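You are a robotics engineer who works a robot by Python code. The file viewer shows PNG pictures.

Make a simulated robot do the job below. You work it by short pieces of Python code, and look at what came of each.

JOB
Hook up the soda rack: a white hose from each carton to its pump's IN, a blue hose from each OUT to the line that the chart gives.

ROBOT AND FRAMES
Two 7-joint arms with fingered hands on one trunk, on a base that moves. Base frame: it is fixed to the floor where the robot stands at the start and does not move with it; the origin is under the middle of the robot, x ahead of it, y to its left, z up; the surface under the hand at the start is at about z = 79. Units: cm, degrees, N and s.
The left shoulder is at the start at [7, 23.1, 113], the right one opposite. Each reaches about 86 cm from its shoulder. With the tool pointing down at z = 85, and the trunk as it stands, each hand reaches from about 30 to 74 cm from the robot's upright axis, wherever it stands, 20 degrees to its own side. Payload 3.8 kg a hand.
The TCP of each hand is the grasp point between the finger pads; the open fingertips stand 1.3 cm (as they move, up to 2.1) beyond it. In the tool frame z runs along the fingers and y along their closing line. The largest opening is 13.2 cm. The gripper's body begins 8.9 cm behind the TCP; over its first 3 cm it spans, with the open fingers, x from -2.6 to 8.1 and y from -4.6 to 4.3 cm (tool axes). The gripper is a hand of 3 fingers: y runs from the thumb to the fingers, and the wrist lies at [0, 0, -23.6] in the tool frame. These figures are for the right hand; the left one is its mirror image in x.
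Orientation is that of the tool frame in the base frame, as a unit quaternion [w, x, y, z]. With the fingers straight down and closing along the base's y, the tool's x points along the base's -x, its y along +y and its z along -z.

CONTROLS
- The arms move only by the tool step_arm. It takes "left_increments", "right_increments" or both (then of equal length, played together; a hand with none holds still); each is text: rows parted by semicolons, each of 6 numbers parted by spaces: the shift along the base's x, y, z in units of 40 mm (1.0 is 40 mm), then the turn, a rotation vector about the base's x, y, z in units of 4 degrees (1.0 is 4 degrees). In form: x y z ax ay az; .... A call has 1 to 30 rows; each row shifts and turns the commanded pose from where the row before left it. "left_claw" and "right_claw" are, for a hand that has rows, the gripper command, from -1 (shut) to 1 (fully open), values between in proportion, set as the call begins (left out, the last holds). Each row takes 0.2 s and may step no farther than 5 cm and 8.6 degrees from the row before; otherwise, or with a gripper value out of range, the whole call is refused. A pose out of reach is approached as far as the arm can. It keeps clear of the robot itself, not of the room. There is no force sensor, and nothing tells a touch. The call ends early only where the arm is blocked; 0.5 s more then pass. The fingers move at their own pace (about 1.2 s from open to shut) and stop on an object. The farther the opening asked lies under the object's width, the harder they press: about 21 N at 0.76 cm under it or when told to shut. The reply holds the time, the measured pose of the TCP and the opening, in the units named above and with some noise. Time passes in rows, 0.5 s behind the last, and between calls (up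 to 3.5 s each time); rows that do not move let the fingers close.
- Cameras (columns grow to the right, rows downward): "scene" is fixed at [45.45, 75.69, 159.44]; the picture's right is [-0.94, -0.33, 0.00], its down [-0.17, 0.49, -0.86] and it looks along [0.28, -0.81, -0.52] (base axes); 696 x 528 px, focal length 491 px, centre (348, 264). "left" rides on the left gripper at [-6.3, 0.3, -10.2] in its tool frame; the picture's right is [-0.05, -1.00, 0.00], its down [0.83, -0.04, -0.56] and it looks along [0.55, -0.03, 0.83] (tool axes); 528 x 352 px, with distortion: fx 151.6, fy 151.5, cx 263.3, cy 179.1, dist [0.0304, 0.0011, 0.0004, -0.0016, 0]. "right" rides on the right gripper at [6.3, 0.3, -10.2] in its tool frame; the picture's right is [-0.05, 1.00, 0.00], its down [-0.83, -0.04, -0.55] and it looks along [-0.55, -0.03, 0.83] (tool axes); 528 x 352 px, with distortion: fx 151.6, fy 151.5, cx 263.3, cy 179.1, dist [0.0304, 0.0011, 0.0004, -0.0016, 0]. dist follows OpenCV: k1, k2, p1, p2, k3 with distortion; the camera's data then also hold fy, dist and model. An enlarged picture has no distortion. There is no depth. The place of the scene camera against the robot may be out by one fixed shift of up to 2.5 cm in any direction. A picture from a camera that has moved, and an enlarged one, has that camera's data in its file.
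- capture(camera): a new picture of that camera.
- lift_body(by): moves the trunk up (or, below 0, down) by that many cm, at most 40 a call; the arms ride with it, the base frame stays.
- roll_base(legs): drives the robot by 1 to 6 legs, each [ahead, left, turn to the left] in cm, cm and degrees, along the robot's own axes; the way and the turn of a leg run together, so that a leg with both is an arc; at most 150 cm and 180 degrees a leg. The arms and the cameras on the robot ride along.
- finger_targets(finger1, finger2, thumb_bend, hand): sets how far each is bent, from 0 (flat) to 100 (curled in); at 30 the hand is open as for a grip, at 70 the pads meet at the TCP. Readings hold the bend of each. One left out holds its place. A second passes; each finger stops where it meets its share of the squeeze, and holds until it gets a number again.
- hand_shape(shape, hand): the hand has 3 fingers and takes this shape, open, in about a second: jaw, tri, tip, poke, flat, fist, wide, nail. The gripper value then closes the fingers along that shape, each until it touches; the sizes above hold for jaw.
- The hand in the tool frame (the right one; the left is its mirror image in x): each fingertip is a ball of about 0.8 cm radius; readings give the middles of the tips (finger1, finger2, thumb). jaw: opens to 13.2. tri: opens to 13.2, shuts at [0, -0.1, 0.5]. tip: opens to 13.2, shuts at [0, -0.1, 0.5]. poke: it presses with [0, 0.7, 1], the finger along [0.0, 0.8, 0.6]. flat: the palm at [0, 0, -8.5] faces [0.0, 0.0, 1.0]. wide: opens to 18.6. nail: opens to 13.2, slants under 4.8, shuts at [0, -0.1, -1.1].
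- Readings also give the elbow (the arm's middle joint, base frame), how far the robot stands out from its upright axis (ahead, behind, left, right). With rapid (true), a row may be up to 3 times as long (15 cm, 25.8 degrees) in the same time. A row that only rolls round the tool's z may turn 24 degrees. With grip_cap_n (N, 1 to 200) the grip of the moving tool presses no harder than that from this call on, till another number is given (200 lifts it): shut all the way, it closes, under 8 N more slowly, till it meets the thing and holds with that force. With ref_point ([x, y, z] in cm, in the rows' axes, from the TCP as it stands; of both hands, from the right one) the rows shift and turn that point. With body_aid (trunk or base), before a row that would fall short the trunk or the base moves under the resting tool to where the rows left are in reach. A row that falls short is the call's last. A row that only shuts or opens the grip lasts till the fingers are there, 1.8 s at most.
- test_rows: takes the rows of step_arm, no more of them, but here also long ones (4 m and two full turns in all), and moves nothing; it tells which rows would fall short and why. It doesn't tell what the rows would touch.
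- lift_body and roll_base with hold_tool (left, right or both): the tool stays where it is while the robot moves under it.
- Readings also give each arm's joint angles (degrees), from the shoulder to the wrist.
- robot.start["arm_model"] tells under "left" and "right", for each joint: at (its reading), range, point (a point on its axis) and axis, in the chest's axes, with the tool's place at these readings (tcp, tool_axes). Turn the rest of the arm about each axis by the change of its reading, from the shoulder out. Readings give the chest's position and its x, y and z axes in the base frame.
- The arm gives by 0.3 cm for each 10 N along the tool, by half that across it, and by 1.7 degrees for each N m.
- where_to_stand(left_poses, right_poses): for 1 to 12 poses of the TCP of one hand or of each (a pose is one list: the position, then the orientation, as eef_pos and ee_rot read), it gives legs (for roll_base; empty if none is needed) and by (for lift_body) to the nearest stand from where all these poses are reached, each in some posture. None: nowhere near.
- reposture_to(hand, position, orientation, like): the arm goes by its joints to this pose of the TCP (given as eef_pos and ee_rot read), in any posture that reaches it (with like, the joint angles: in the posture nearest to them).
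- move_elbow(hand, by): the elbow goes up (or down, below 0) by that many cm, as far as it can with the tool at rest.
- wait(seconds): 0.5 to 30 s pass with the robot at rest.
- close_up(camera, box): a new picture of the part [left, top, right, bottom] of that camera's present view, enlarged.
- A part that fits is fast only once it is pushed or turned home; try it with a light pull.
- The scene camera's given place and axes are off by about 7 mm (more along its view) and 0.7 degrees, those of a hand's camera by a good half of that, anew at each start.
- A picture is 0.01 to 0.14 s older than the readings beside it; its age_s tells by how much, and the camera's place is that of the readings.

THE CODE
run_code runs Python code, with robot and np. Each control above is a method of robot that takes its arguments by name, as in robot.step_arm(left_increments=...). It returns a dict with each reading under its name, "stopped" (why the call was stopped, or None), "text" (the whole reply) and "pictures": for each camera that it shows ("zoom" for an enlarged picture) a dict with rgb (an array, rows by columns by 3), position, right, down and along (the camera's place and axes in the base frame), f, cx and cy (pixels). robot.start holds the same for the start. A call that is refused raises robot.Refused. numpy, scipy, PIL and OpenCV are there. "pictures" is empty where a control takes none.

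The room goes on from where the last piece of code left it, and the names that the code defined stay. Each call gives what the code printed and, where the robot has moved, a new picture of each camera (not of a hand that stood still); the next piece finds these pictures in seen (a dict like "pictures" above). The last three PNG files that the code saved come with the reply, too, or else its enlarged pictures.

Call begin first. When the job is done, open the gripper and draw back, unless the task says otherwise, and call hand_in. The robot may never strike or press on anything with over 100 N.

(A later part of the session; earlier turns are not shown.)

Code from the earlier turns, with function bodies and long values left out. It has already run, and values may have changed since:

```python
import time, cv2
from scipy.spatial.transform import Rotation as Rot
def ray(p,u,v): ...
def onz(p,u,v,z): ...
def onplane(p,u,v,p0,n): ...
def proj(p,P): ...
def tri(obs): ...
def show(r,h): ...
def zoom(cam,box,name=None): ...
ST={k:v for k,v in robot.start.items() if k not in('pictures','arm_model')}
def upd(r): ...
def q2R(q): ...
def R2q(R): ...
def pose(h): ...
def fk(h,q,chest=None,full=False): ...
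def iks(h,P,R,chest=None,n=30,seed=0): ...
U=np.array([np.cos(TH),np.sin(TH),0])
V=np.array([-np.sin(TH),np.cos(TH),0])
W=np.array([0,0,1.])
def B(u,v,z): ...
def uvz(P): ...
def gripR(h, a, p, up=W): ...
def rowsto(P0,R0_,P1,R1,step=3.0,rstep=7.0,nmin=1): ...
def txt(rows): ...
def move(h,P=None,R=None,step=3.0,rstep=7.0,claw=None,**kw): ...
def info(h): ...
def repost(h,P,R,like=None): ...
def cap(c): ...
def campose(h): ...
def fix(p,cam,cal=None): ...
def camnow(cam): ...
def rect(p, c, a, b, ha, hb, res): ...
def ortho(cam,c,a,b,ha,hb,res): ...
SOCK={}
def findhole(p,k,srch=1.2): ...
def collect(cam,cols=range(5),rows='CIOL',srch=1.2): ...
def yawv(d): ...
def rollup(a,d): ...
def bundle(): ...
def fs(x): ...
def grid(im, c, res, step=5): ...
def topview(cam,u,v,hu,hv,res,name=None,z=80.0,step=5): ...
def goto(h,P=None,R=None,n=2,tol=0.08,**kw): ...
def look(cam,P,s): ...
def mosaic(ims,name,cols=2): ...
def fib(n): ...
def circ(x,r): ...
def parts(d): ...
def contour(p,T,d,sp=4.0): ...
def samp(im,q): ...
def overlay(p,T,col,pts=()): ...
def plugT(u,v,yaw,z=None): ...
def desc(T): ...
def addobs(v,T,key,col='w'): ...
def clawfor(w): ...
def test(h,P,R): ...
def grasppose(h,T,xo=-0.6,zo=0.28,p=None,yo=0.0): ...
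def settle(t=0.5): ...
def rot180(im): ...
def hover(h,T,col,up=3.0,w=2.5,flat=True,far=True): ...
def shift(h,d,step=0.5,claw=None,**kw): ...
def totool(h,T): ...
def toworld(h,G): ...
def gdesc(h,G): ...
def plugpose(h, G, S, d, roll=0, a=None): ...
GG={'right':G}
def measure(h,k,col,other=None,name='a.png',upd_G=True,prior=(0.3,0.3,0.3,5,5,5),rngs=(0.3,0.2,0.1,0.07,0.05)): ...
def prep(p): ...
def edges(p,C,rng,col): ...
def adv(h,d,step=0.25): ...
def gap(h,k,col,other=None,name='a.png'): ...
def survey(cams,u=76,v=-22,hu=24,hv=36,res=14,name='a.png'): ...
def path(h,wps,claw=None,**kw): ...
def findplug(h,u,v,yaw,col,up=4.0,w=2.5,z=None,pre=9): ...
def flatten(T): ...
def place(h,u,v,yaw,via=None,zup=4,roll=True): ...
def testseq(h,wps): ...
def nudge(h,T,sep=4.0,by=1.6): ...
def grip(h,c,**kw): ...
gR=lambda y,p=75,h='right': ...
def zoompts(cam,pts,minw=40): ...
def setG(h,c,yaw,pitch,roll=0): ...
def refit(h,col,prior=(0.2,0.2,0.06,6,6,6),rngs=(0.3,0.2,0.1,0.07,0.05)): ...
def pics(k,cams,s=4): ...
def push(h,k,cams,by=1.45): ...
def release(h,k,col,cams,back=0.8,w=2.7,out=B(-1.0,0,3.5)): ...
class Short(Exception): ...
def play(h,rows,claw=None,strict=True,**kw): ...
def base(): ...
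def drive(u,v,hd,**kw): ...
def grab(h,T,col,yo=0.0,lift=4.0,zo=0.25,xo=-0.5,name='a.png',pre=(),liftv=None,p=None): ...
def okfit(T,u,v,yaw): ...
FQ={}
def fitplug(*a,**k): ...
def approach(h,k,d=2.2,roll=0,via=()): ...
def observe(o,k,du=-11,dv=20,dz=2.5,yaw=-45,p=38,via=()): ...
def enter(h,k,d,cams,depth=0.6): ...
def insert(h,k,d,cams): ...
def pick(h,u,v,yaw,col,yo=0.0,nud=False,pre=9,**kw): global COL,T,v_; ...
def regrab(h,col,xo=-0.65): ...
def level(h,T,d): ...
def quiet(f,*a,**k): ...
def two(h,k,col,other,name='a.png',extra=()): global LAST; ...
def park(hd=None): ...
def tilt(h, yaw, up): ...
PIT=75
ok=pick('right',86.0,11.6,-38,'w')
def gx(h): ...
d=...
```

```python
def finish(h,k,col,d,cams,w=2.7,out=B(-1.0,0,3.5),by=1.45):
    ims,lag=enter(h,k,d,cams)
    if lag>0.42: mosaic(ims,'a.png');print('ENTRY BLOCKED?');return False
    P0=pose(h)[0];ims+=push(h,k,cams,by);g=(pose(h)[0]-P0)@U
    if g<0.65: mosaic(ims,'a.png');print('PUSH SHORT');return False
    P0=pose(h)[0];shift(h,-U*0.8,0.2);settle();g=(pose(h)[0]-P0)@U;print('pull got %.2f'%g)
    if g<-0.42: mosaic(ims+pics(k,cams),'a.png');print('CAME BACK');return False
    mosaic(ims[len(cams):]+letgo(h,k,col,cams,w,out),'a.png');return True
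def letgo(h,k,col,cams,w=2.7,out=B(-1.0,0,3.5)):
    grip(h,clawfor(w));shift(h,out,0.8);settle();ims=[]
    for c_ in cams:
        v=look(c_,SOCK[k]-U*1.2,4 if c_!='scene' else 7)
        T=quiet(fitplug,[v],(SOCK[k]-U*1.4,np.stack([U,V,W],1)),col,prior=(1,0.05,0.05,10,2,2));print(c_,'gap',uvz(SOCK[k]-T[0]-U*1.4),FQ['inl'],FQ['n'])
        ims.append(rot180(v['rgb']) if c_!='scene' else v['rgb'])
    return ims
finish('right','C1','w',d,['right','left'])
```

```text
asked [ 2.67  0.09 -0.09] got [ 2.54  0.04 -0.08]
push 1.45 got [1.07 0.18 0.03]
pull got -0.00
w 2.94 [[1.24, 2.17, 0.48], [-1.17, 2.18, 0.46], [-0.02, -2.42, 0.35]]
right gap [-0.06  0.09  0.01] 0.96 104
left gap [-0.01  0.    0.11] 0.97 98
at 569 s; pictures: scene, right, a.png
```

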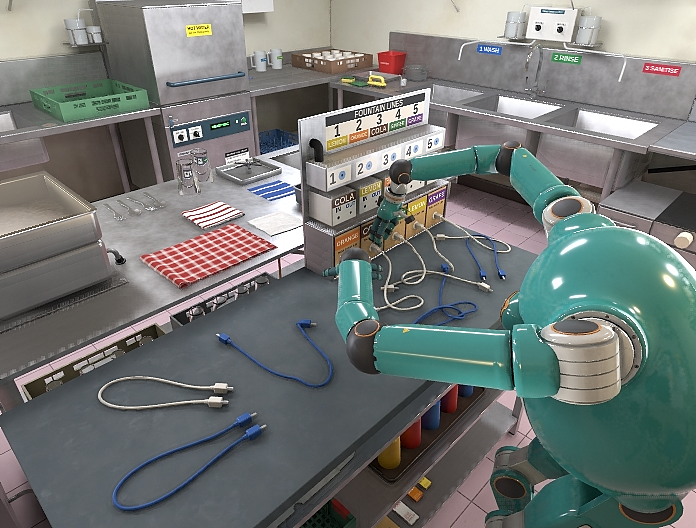

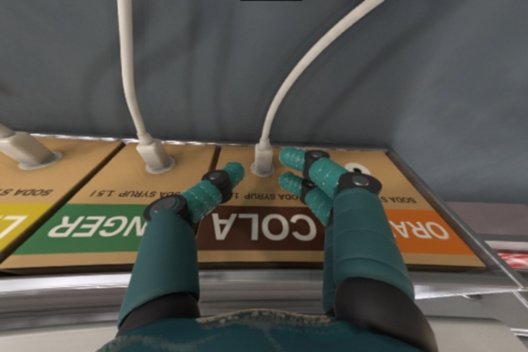

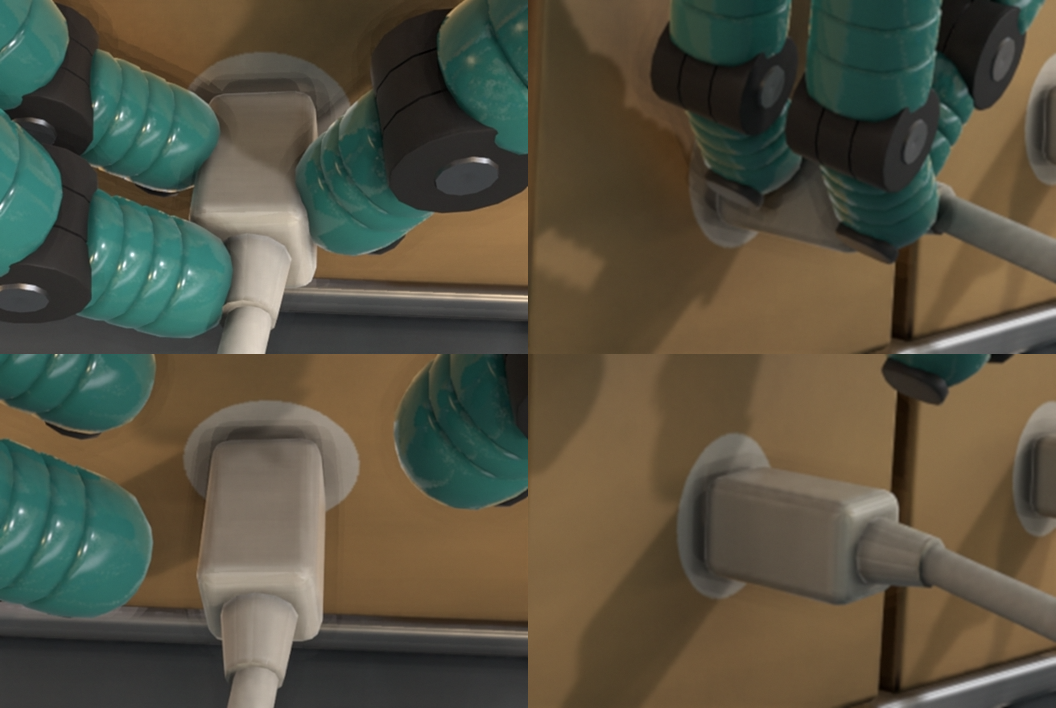

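```python
shift('right',B(-6,0,6),2.0)
path('left',[(B(76,14,98),None,2.5),(B(58,40,104),gR(20,85,'left'),3)])
move('right',B(68,-14,104),gR(0,92),claw=1);settle()
topview('right',77,-18,22,36,15,'a.png',z=80.0);
```

```text
at 577 s; pictures: scene, right, left, a.png
```

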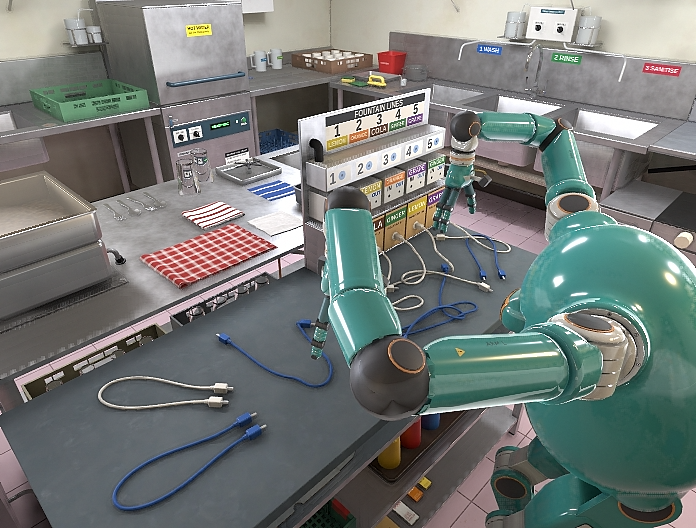

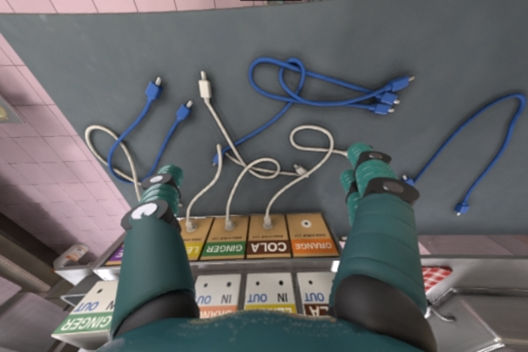

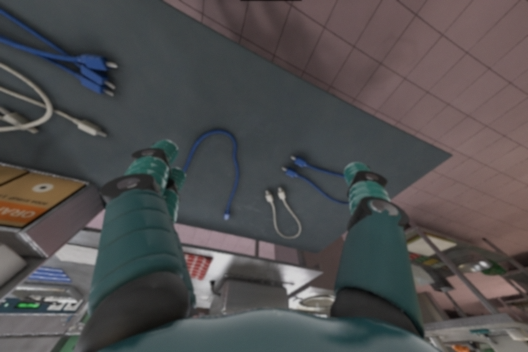

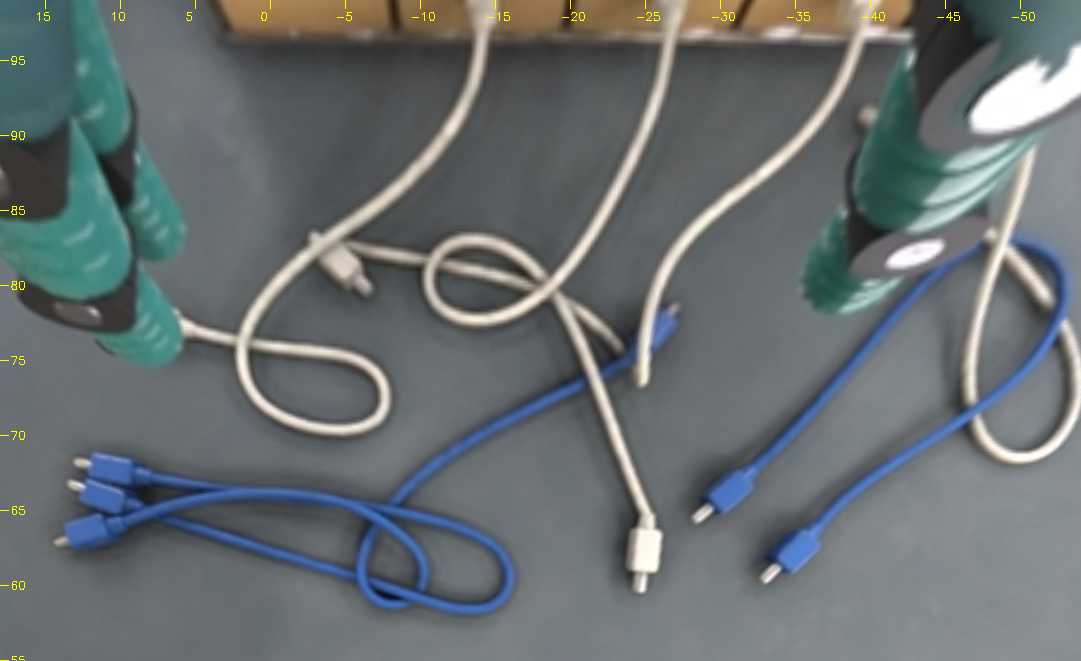

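```python
park();drive(23.3,-22,25)
move('right',B(82,-43,92),gR(25,80),claw=clawfor(2.5));settle();info('right')
topview('right',87,-42,9,12,28,'a.png',z=80.1);
```

```text
base [ 22.7 -21.4  24.6]
right uvz [ 81.78 -43.08  92.  ] z [ 0.15  0.07 -0.99] w 2.4 q [85.7, 109.7, -66.6, 113.4, 99.7, -70.8, -63.5] elb [ 57.25 -65.71 120.  ]
at 584 s; pictures: scene, right, left, a.png
```

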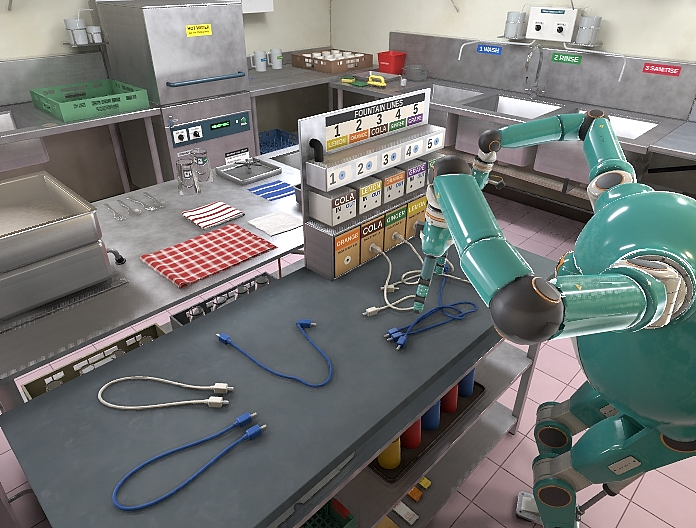

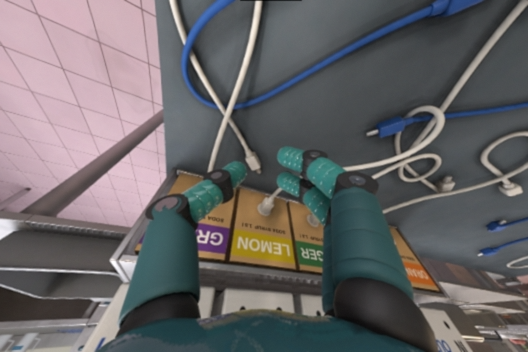

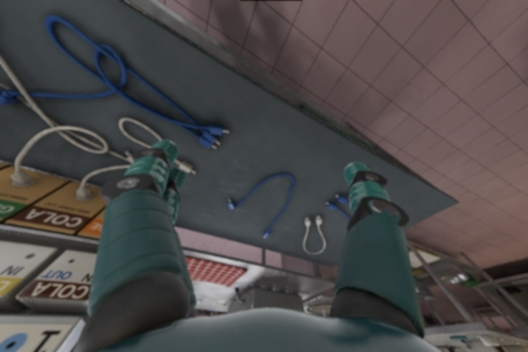

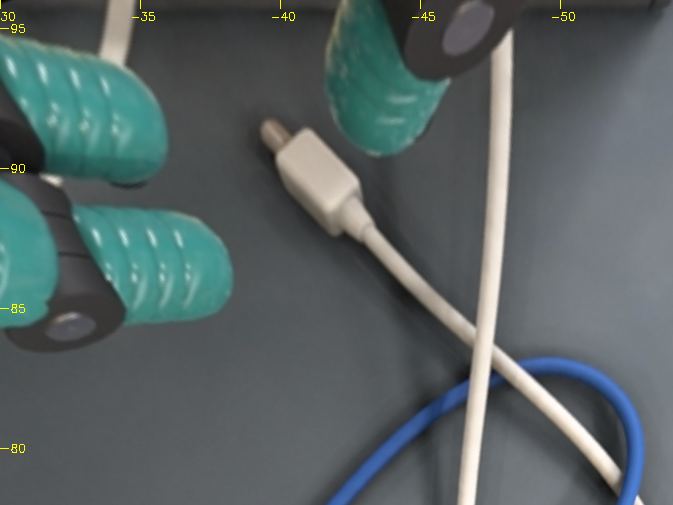

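```python
def addpitch(h,deg=1.8):
    G=GG[h];Rr=Rot.from_rotvec([0,-np.radians(deg),0]).as_matrix();GG[h]=(G[0],G[1]@Rr)
ok=pick('right',89.6,-41.3,42,'w',pre=7)
if ok and gx('right')>0.6:
    addpitch('right')
    approach('right','I3',via=[(B(87,-39,91),gR(25),1.2),(B(88,-34,99),gR(7),1.2)]);observe('left','I3',dz=2,via=[(B(68,8,106),gR(-20,60,'left'),3)])
    d,T=two('right','I3','w','left',name='b.png')
```

```text
right uvz [ 89.14 -41.53  84.81] z [ 0.2   0.17 -0.97] w 2.43 q [80.6, 97.8, -72.0, 97.2, 98.1, -57.3, -87.6] elb [ 61.75 -63.04 116.36]
fit n [125] med err 0.002 inl 1.00 dx [-0.09 -0.18  0.05  0.21  0.72  1.96]
c [ 89.65 -41.5   80.  ] yaw 44.0 pitch -0.7 roll 0.2
w 1.1 [[1.16, 1.4, 0.44], [-1.27, 1.49, 0.53], [0.0, -1.22, 0.27]]
fit n [62] med err 0.003 inl 0.97 dx [-0.07  0.23 -0.   -3.02  2.35  0.68]
w 1.05 grip c [ 0.82  0.24 -0.26] yaw -6.8 pitch 0.5 roll -2.9
right uvz [ 92.34 -34.21  99.11] z [ 0.22  0.02 -0.98] w 0.98 q [101.1, 84.5, -65.2, 87.4, 90.6, -88.8, -44.9] elb [ 66.93 -56.41 117.63]
left uvz [ 87.34 -14.12 100.47] z [ 0.56 -0.56 -0.61] w 13.19 q [105.5, 25.5, -56.5, 70.5, 83.1, -51.4, -95.8] elb [ 50.09  15.56 108.27]
right hole [ 0.   -0.08  0.06]; left hole None; mono [ 2.19 -0.1   0.07] 1.0 41
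   0 0.87 108 [ 2.16 -0.1   0.05]
   -0.2 0.87 109 [ 2.16 -0.09  0.05]
   0.2 0.84 109 [ 2.08 -0.1   0.04]
   -0.4 0.76 66 [ 2.55 -0.08 -0.22]
grip c [ 0.88  0.23 -0.3 ] yaw -7.0 pitch 4.3 roll -3.1 | world c [ 93.34 -33.91  98.36] yaw -0.3 pitch 2.1 roll -3.4
hole-tip [ 2.16 -0.09  0.05]
at 602 s; pictures: scene, right, left, a.png, b.png
```

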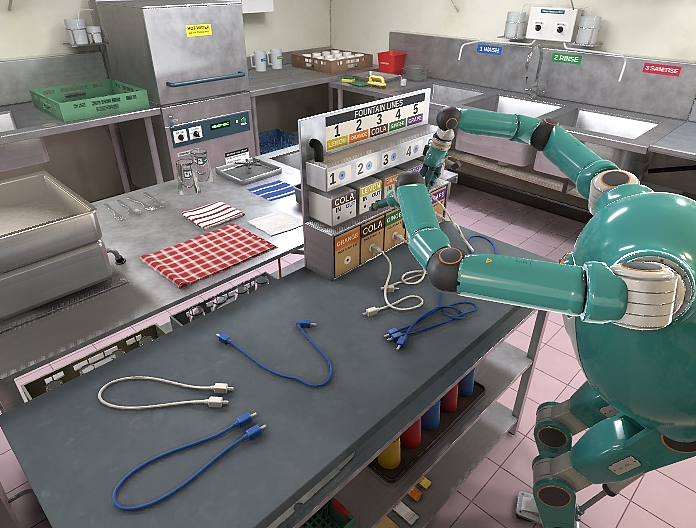

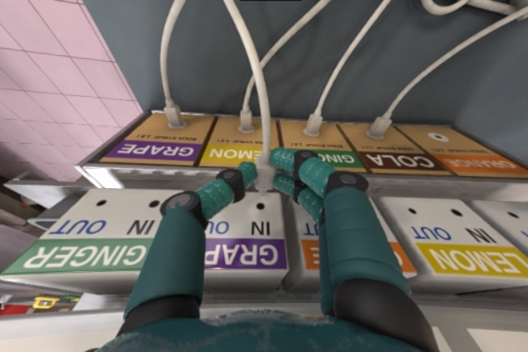

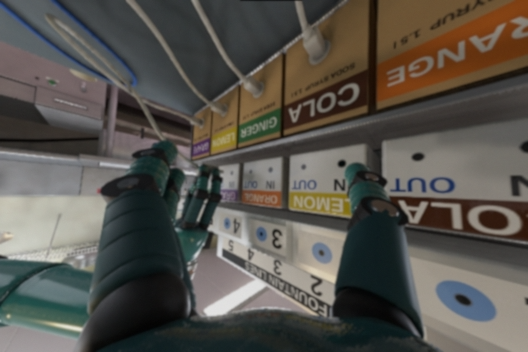

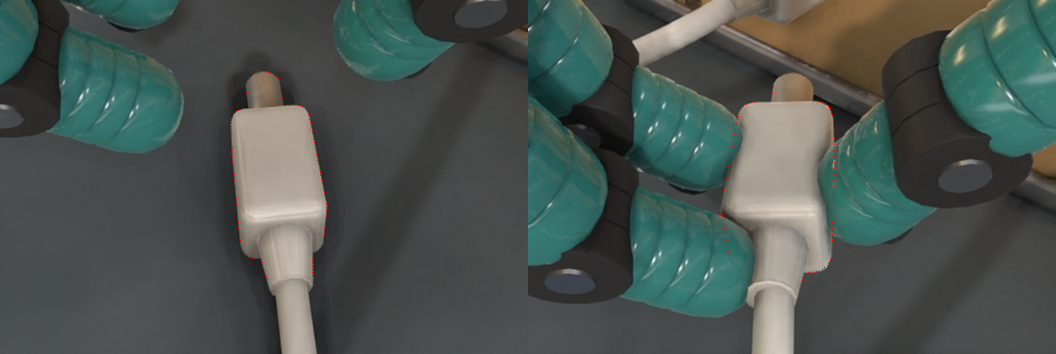

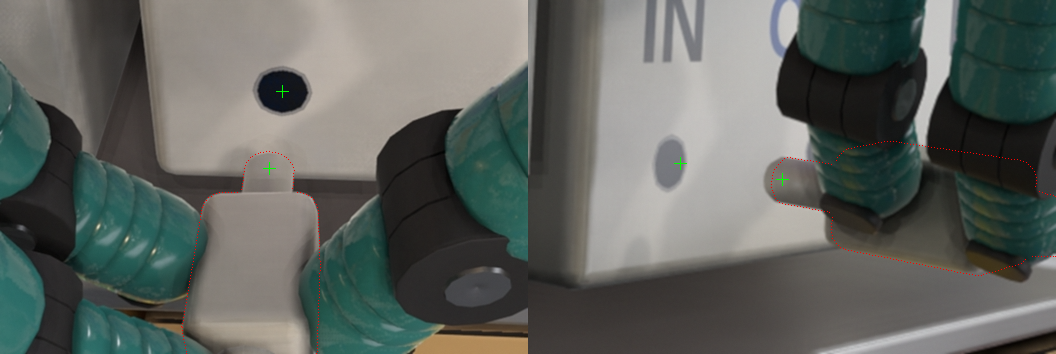

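```python
def findhole(p,k,srch=1.2):
    c=SOCK[k];res=30;h=srch+0.9;H,Wd=p['rgb'].shape[:2]
    uc=proj(p,c)[0]
    if not(8<uc[0]<Wd-8 and 8<uc[1]<H-8): return None
    im,xs,ys=rect(p,c,-V,-W,h,h,res);g=im.astype(float).max(2)
    r0=0.48 if k[0] in 'CI' else 0.38
    yy,xx=np.mgrid[-27:28,-27:28]/res;rr=np.hypot(xx,yy)
    T=(rr>r0).astype(np.float32);M=(rr<r0+0.3).astype(np.float32)
    s=cv2.matchTemplate(g.astype(np.float32),T,cv2.TM_CCOEFF_NORMED,mask=M);s[~np.isfinite(s)]=0
    j,i=np.unravel_index(s.argmax(),s.shape)
    if s.max()<0.72: return None
    pa=g[j:j+55,i:i+55];ring=pa[(rr>r0+0.13)&(rr<r0+0.3)];bg=np.median(ring);lo=np.median(pa[rr<r0-0.15])
    if bg<45 or lo>0.9*bg: return None
    hi=lo+0.65*(bg-lo);w=np.clip((hi-pa)/(0.4*(bg-lo)),0,1)*(rr<r0+0.12)
    x=xs[i+27]+(w*xx).sum()/w.sum();y=ys[j+27]+(w*yy).sum()/w.sum()
    X=c-V*x-W*y
    return proj(p,X)[0],X
def good(d): return FQ['inl']>0.85 and FQ['holes']==2 and np.linalg.norm(uvz(d)[1:])<0.45 and np.degrees(np.arccos(T[1][:,0]@U))<3.5
d,T=two('right','I3','w','left',name='b.png')
if good(d): print(finish('right','I3','w',d,['right','left'],out=B(-1.5,0,3)))
```

```text
right hole [ 0.   -0.08  0.06]; left hole [0.   0.25 0.07]; mono [ 2.15 -0.1   0.09] 1.0 43
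   0 0.91 118 [ 2.22 -0.09  0.01]
   -0.2 0.91 117 [ 2.23 -0.09  0.01]
   0.2 0.85 60 [ 2.02 -0.1   0.21]
   -0.4 0.75 81 [ 2.43 -0.09 -0.17]
grip c [ 0.81  0.23 -0.26] yaw -6.9 pitch 4.2 roll -3.1 | world c [ 93.28 -33.92  98.4 ] yaw -0.2 pitch 2.0 roll -3.4
hole-tip [ 2.22 -0.09  0.01]
asked [ 2.82 -0.09  0.01] got [ 2.66 -0.03  0.15]
push 1.45 got [1.23 0.03 0.09]
pull got -0.21
w 2.66 [[1.18, 2.12, 0.56], [-1.21, 2.15, 0.52], [0.01, -2.26, 0.35]]
right gap [-0.1   0.12  0.01] 0.99 96
left gap [-0.19  0.    0.03] 0.9 107
True
at 614 s; pictures: scene, right, b.png, a.png
```

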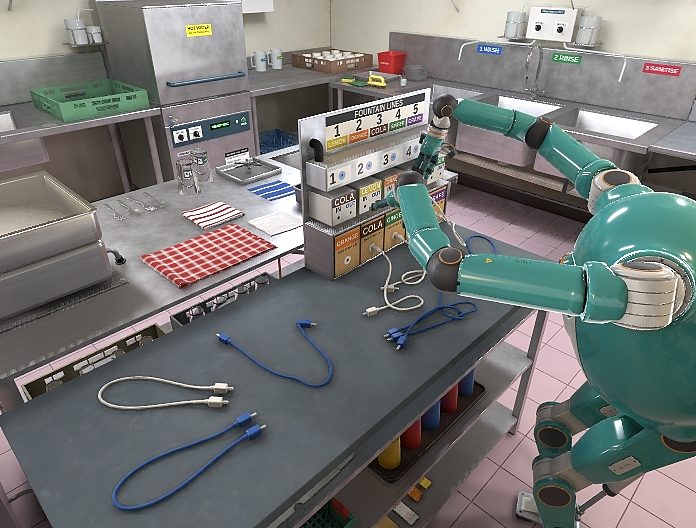

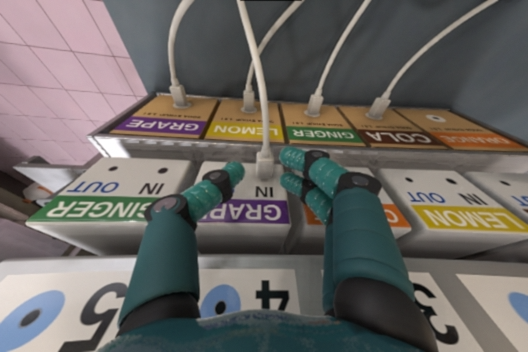

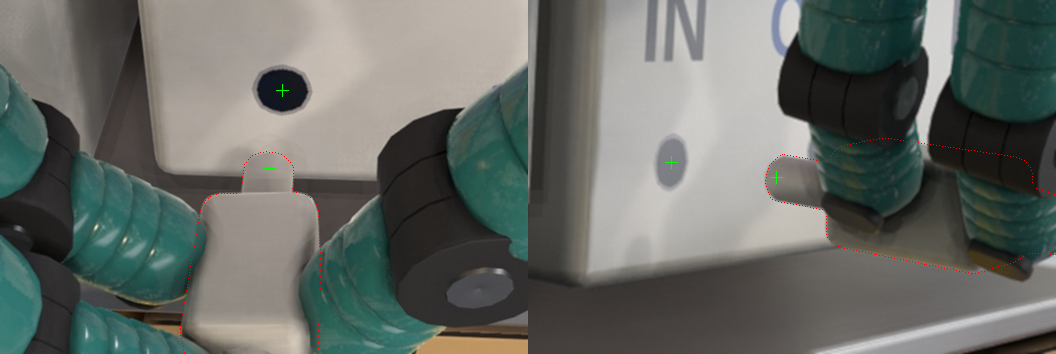

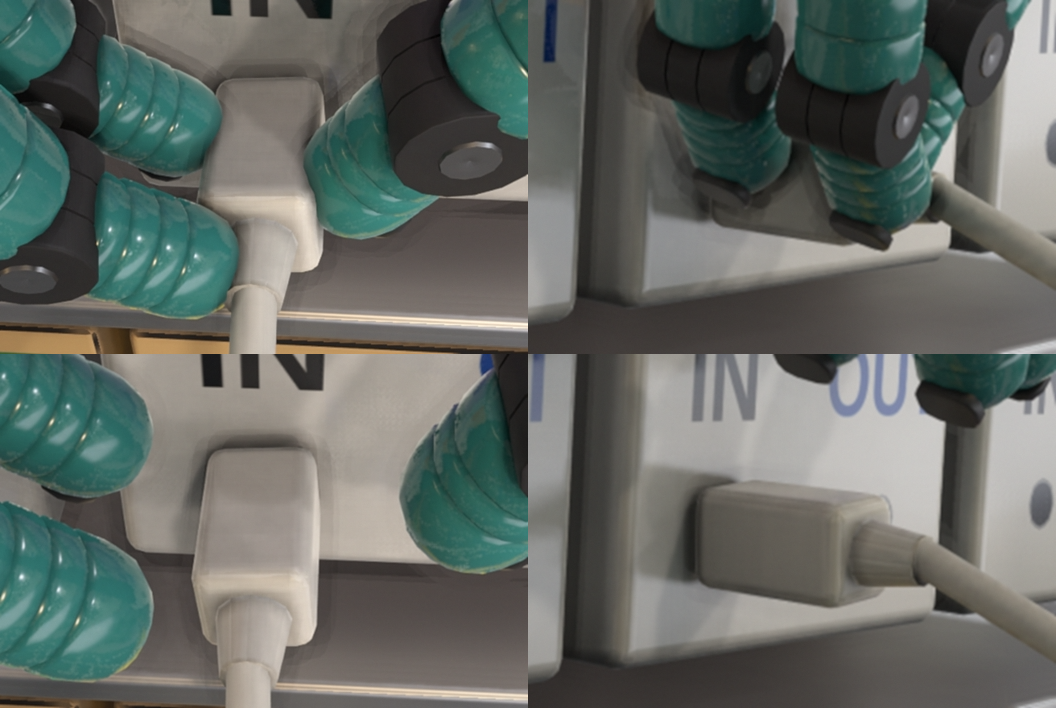

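```python
def retreat():
    shift('right',B(-7,0,4),2.0)
    u,v,h0=base();f=yawv(h0);l=yawv(h0+90);o=B(u,v,0);P=uvz(pose('left')[0])
    path('left',[(B(min(P[0],76),P[1]+8,max(P[2]+4,100)),None,2.5),(o+f*46+l*26+W*106,gR(h0,85,'left'),3.5)])
retreat()
move('right',B(66,-32,104),gR(0,92),claw=1);settle()
topview('right',76,-28,23,32,15,'a.png',z=80.0);
```

```text
at 622 s; pictures: scene, right, left, a.png
```

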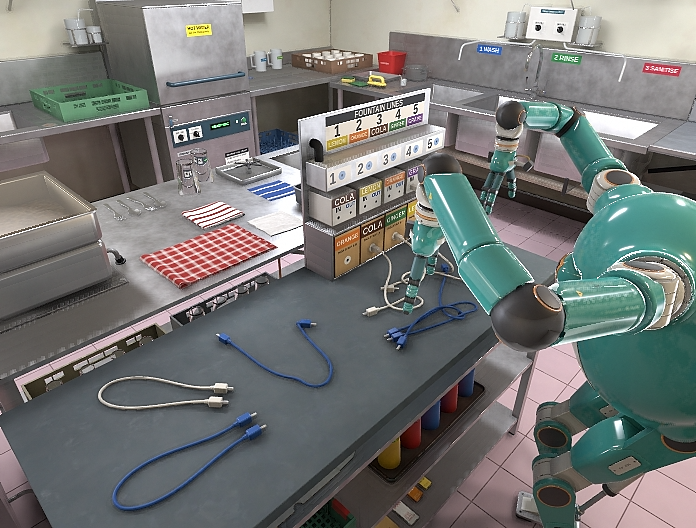

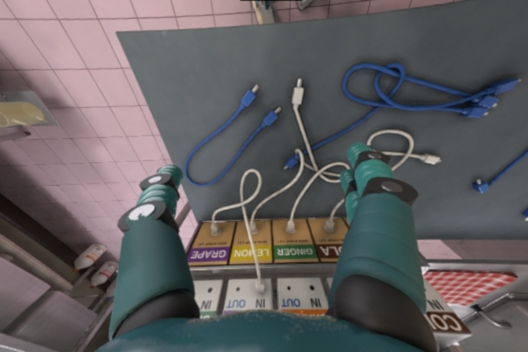

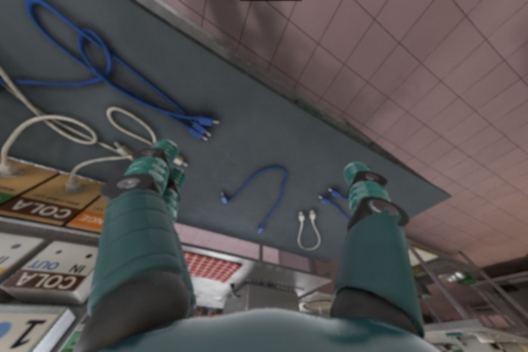

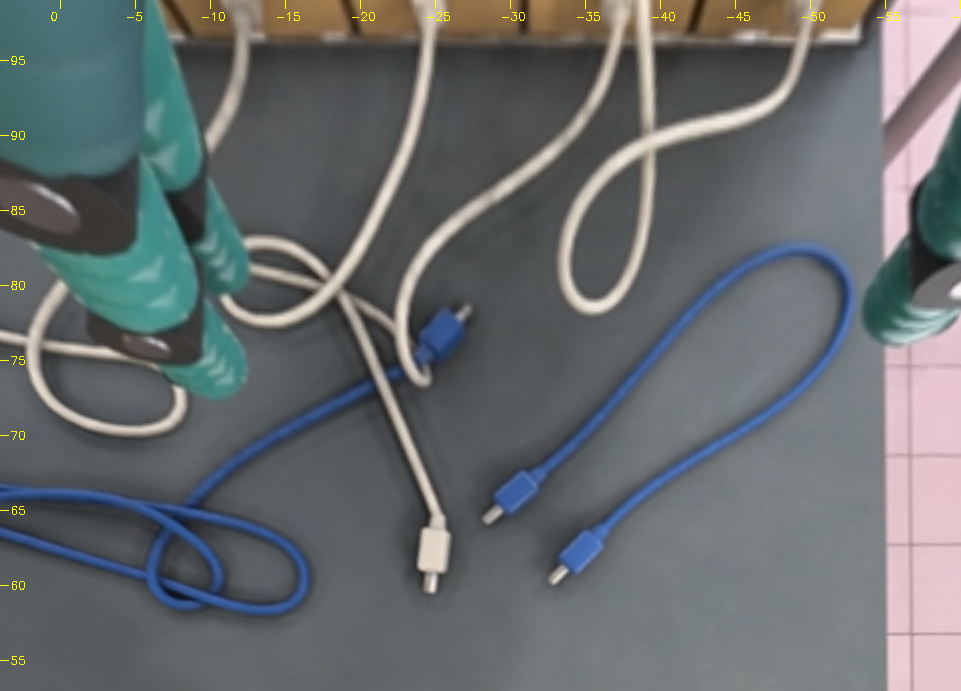

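```python
wp=[(B(66,-28,98),gR(-90,85)),(B(64,-25,92),gR(-185,75)),grasppose('right',plugT(62.4,-24.9,-185))]
t=testseq('right',wp);print(t)
if 'every' in t:
    path('right',[(a,b,3) for a,b in wp[:2]],claw=clawfor(2.5))
    ok=pick('right',62.4,-24.9,-185,'w',pre=0)
```

```text
every row is in reach
right uvz [ 62.92 -25.2   84.59] z [-0.26  0.02 -0.97] w 2.61 q [145.4, 69.9, -139.3, 126.8, 120.8, -46.7, 172.9] elb [ 66.46 -47.74 127.48]
fit n [121] med err 0.004 inl 1.00 dx [ 0.02  0.18 -0.01 -0.08  1.46 -1.76]
c [ 62.36 -25.08  79.94] yaw 173.2 pitch -1.5 roll -0.1
w 1.36 [[1.18, 1.29, 0.35], [-1.17, 1.28, 0.49], [-0.04, -1.31, 0.29]]
fit n [61] med err 0.005 inl 0.98 dx [-0.2   0.14  0.04 -2.51  4.19 -0.89]
w 1.33 grip c [ 0.67  0.16 -0.22] yaw -8.4 pitch -1.3 roll -2.3
at 636 s; pictures: scene, right, a.png
```

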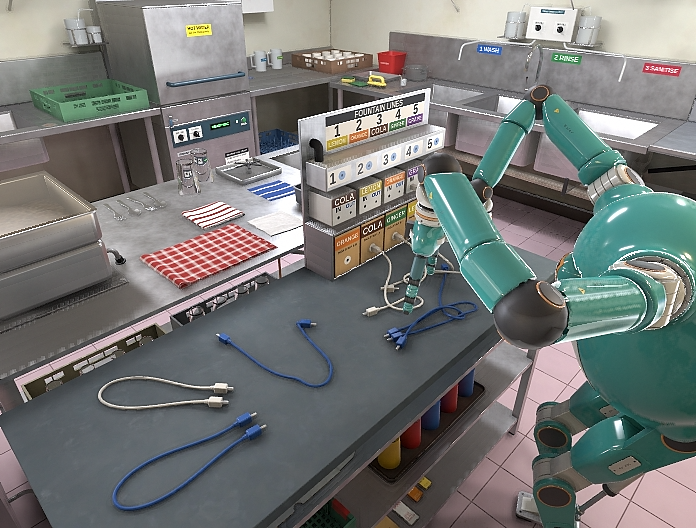

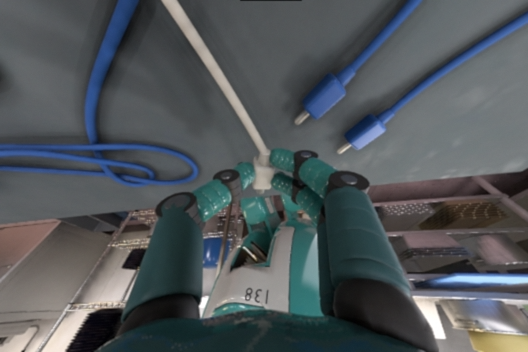

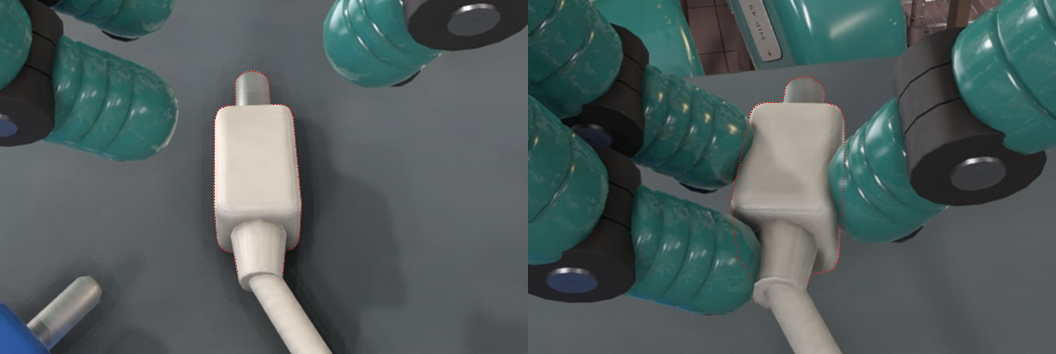

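```python
def stage(k,col,via,h='right',o='left',ovia=None,dz=2,go=True,out=B(-1.5,0,3),w=2.7,**kw):
    global d,T
    if via is not None:
        approach(h,k,via=via)
        s=1 if o=='left' else -1
        observe(o,k,dz=dz,via=[(B(68,uvz(SOCK[k])[1]+s*40,max(104,SOCK[k][2]+6)),gR(-20*s,60,o),3)] if ovia is None else ovia,**kw)
    d,T=two(h,k,col,o,name='b.png')
    if FQ['inl']>0.85 and FQ['holes']==2 and np.degrees(np.arccos(T[1][:,0]@U))>=3.0 and level(h,T,d): d,T=two(h,k,col,o,name='b.png')
    if go and good(d): print('DONE',k,finish(h,k,col,d,[h,o],out=out,w=w))
    else: print('NOT INSERTED')
addpitch('right',3)
stage('I4','w',[(B(66,-28,96),gR(-130),2),(B(74,-38,102),gR(-50),2),(B(86,-45,101),gR(5),1.5)])
```

```text
right uvz [ 92.63 -45.54  99.15] z [ 0.23  0.03 -0.97] w 1.33 q [140.1, 98.9, -117.5, 86.8, 103.3, -75.1, -62.5] elb [ 61.35 -61.14 122.65]
left uvz [ 86.9  -24.98 100.25] z [ 0.56 -0.55 -0.62] w 13.19 q [110.5, 12.4, -59.4, 64.1, 75.3, -49.7, -85.6] elb [ 52.05   8.05 109.78]
right hole [-0.   -0.    0.06]; left hole [ 0.    0.02 -0.04]; mono [2.09 0.24 0.18] 0.98 46
   0 0.94 125 [2.04 0.24 0.18]
   -0.2 0.93 115 [2.05 0.24 0.18]
   0.2 0.94 125 [2.04 0.24 0.18]
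   -0.4 0.78 55 [ 2.6   0.27 -0.19]
grip c [ 0.75  0.06 -0.27] yaw -8.9 pitch 0.2 roll -2.2 | world c [ 93.46 -45.36  98.4 ] yaw -0.3 pitch -1.2 roll -2.5
hole-tip [2.04 0.24 0.18]
asked [2.64 0.24 0.18] got [2.5  0.29 0.25]
push 1.45 got [ 1.04 -0.08 -0.13]
pull got -0.09
w 2.87 [[1.15, 2.23, 0.54], [-1.18, 2.13, 0.48], [0.02, -2.34, 0.38]]
right gap [-0.22  0.1  -0.  ] 1.0 96
left gap [-0.11  0.    0.04] 0.96 94
DONE I4 True
at 661 s; pictures: scene, right, left, b.png, a.png
```

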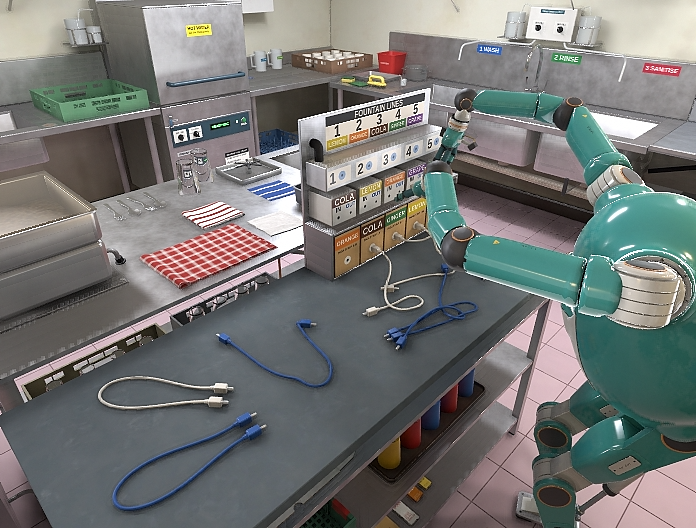

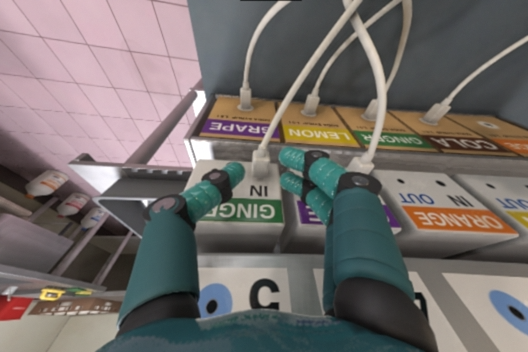

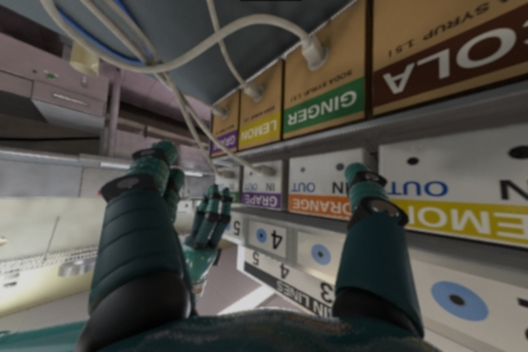

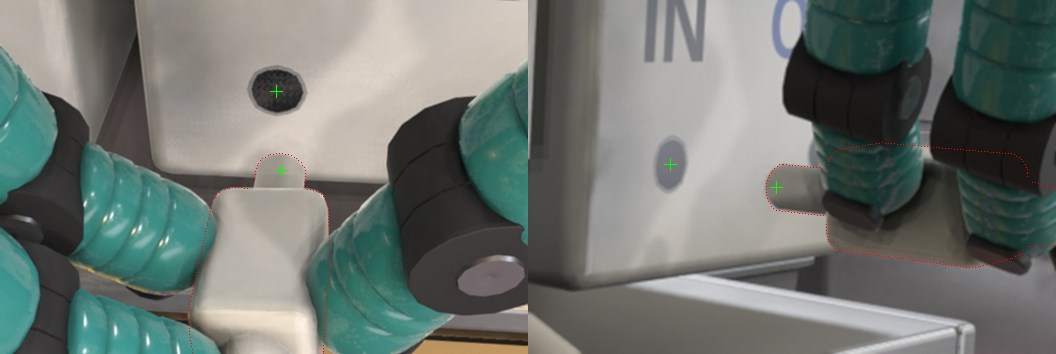

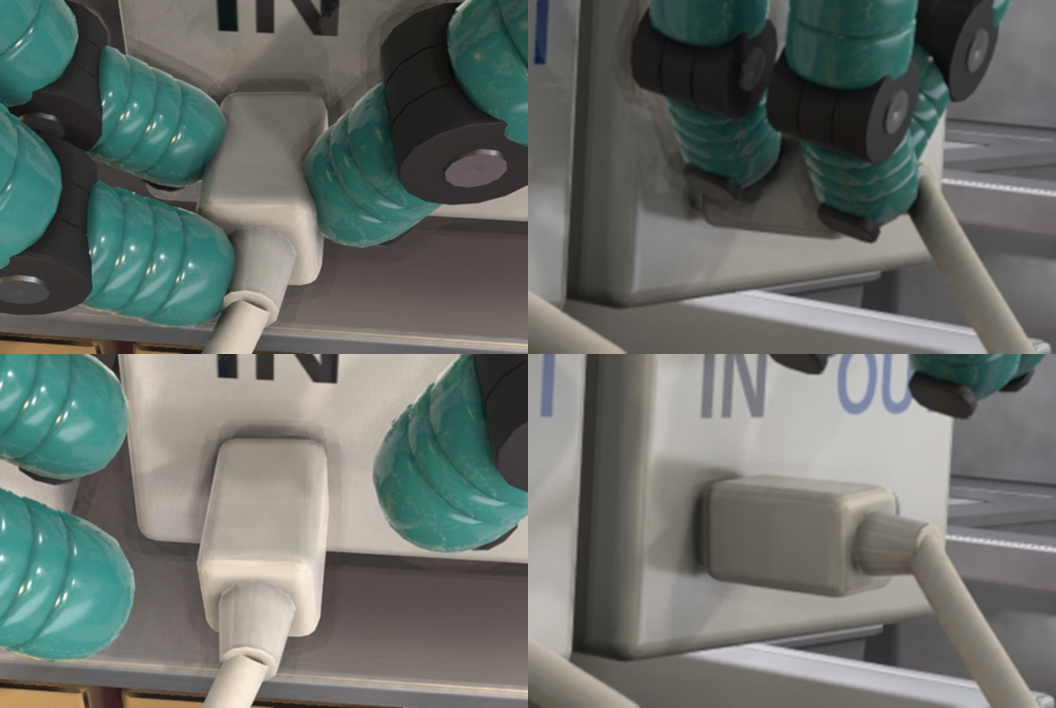

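```python
shift('left',B(-2,2,6),2.0)
retreat()
move('right',B(66,-16,106),gR(0,92),claw=1);settle()
topview('right',76,-16,23,32,15,'a.png',z=80.0);
```

```text
at 672 s; pictures: scene, right, left, a.png
```

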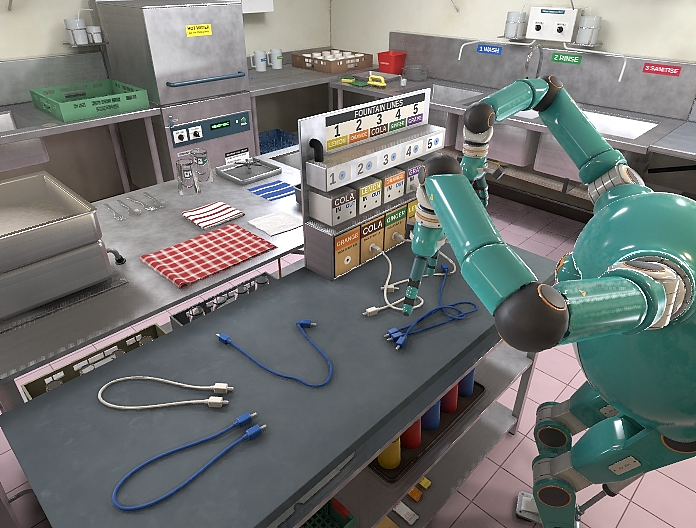

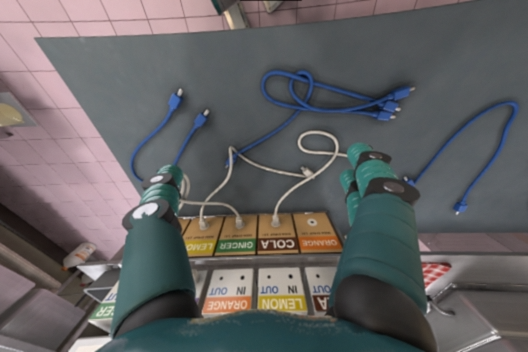

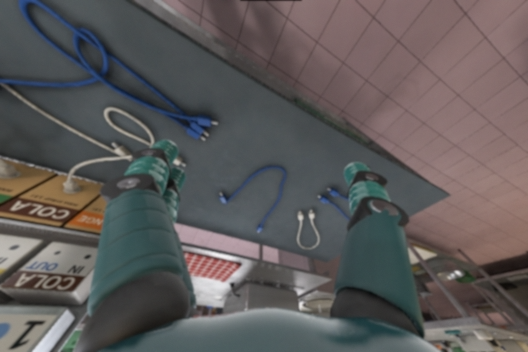

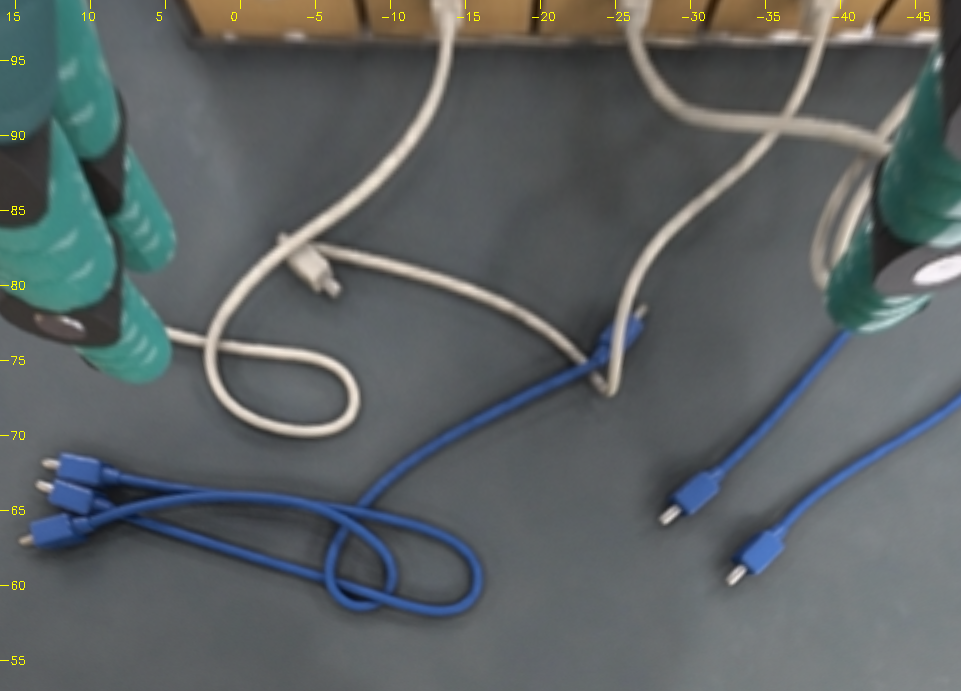

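```python
path('right',[(B(76,-14,96),gR(70,88),3),(B(80.3,-13.2,85),gR(72,90),2)],claw=clawfor(2.6));settle();info('right')
topview('right',80,-10,7,9,36,'a.png',z=79.4,step=1);
```

```text
right uvz [ 80.29 -13.12  84.95] z [-0.  0. -1.] w 2.4 q [119.7, 56.6, -102.4, 88.9, 105.4, -69.3, -84.5] elb [ 71.48 -40.18 118.22]
at 676 s; pictures: scene, right, a.png
```

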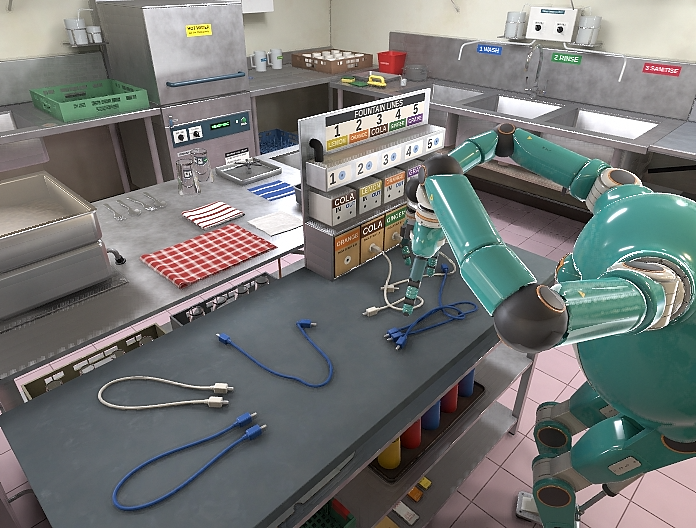

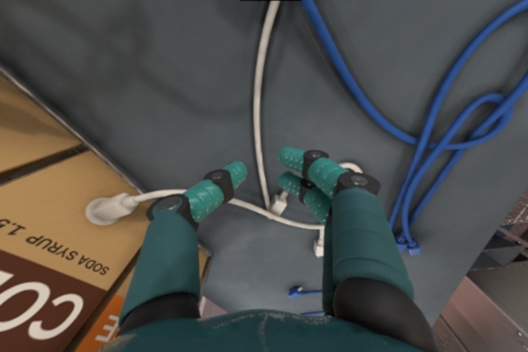

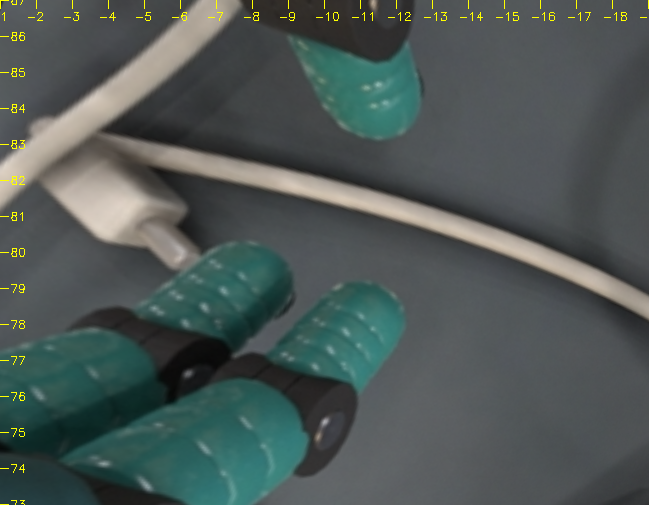

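```python
path('right',[(B(80.9,-13,82.5),None,1.0),(B(80.9,-13,80.38),None,0.5)]);grip('right',-1,grip_cap_n=8);settle(1.0)
shift('right',B(-0.3,-1,0.8),0.5);settle()
a=look('right',pose('right')[0]+V*3,8)
shift('right',B(-3,-10,2.0),0.7);settle()
b=look('right',pose('right')[0]+V*6-W*2,8)
mosaic([rot180(a['rgb']),rot180(b['rgb'])],'a.png');print(ST['right_gripper_width'])
```

```text
w 0.01 [[1.2, 0.86, 0.61], [-1.21, 0.81, 0.68], [0.0, -0.86, 0.49]]
0.01
at 686 s; pictures: scene, right, a.png
```

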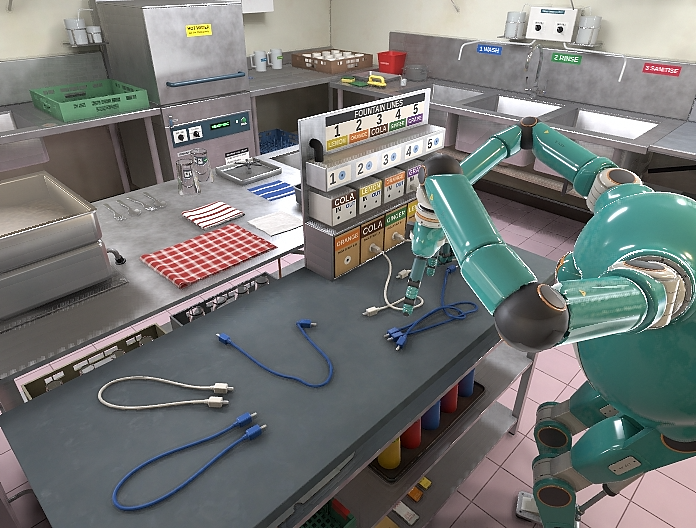

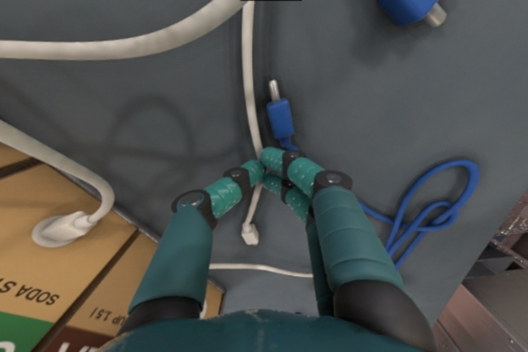

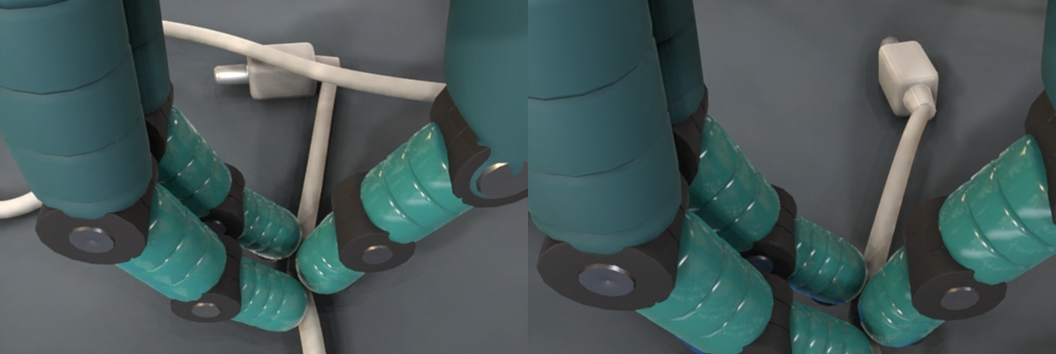

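```python
grip('right',clawfor(2.6),grip_cap_n=200);shift('right',B(1,4,6),1.2);settle(1.0)
topview('right',81,-13,7,9,36,'a.png',z=80.1,step=1);
```

```text
w 2.69 [[1.26, 2.19, 0.44], [-1.22, 1.99, 0.49], [0.02, -2.26, 0.44]]
at 690 s; pictures: scene, right, a.png
```

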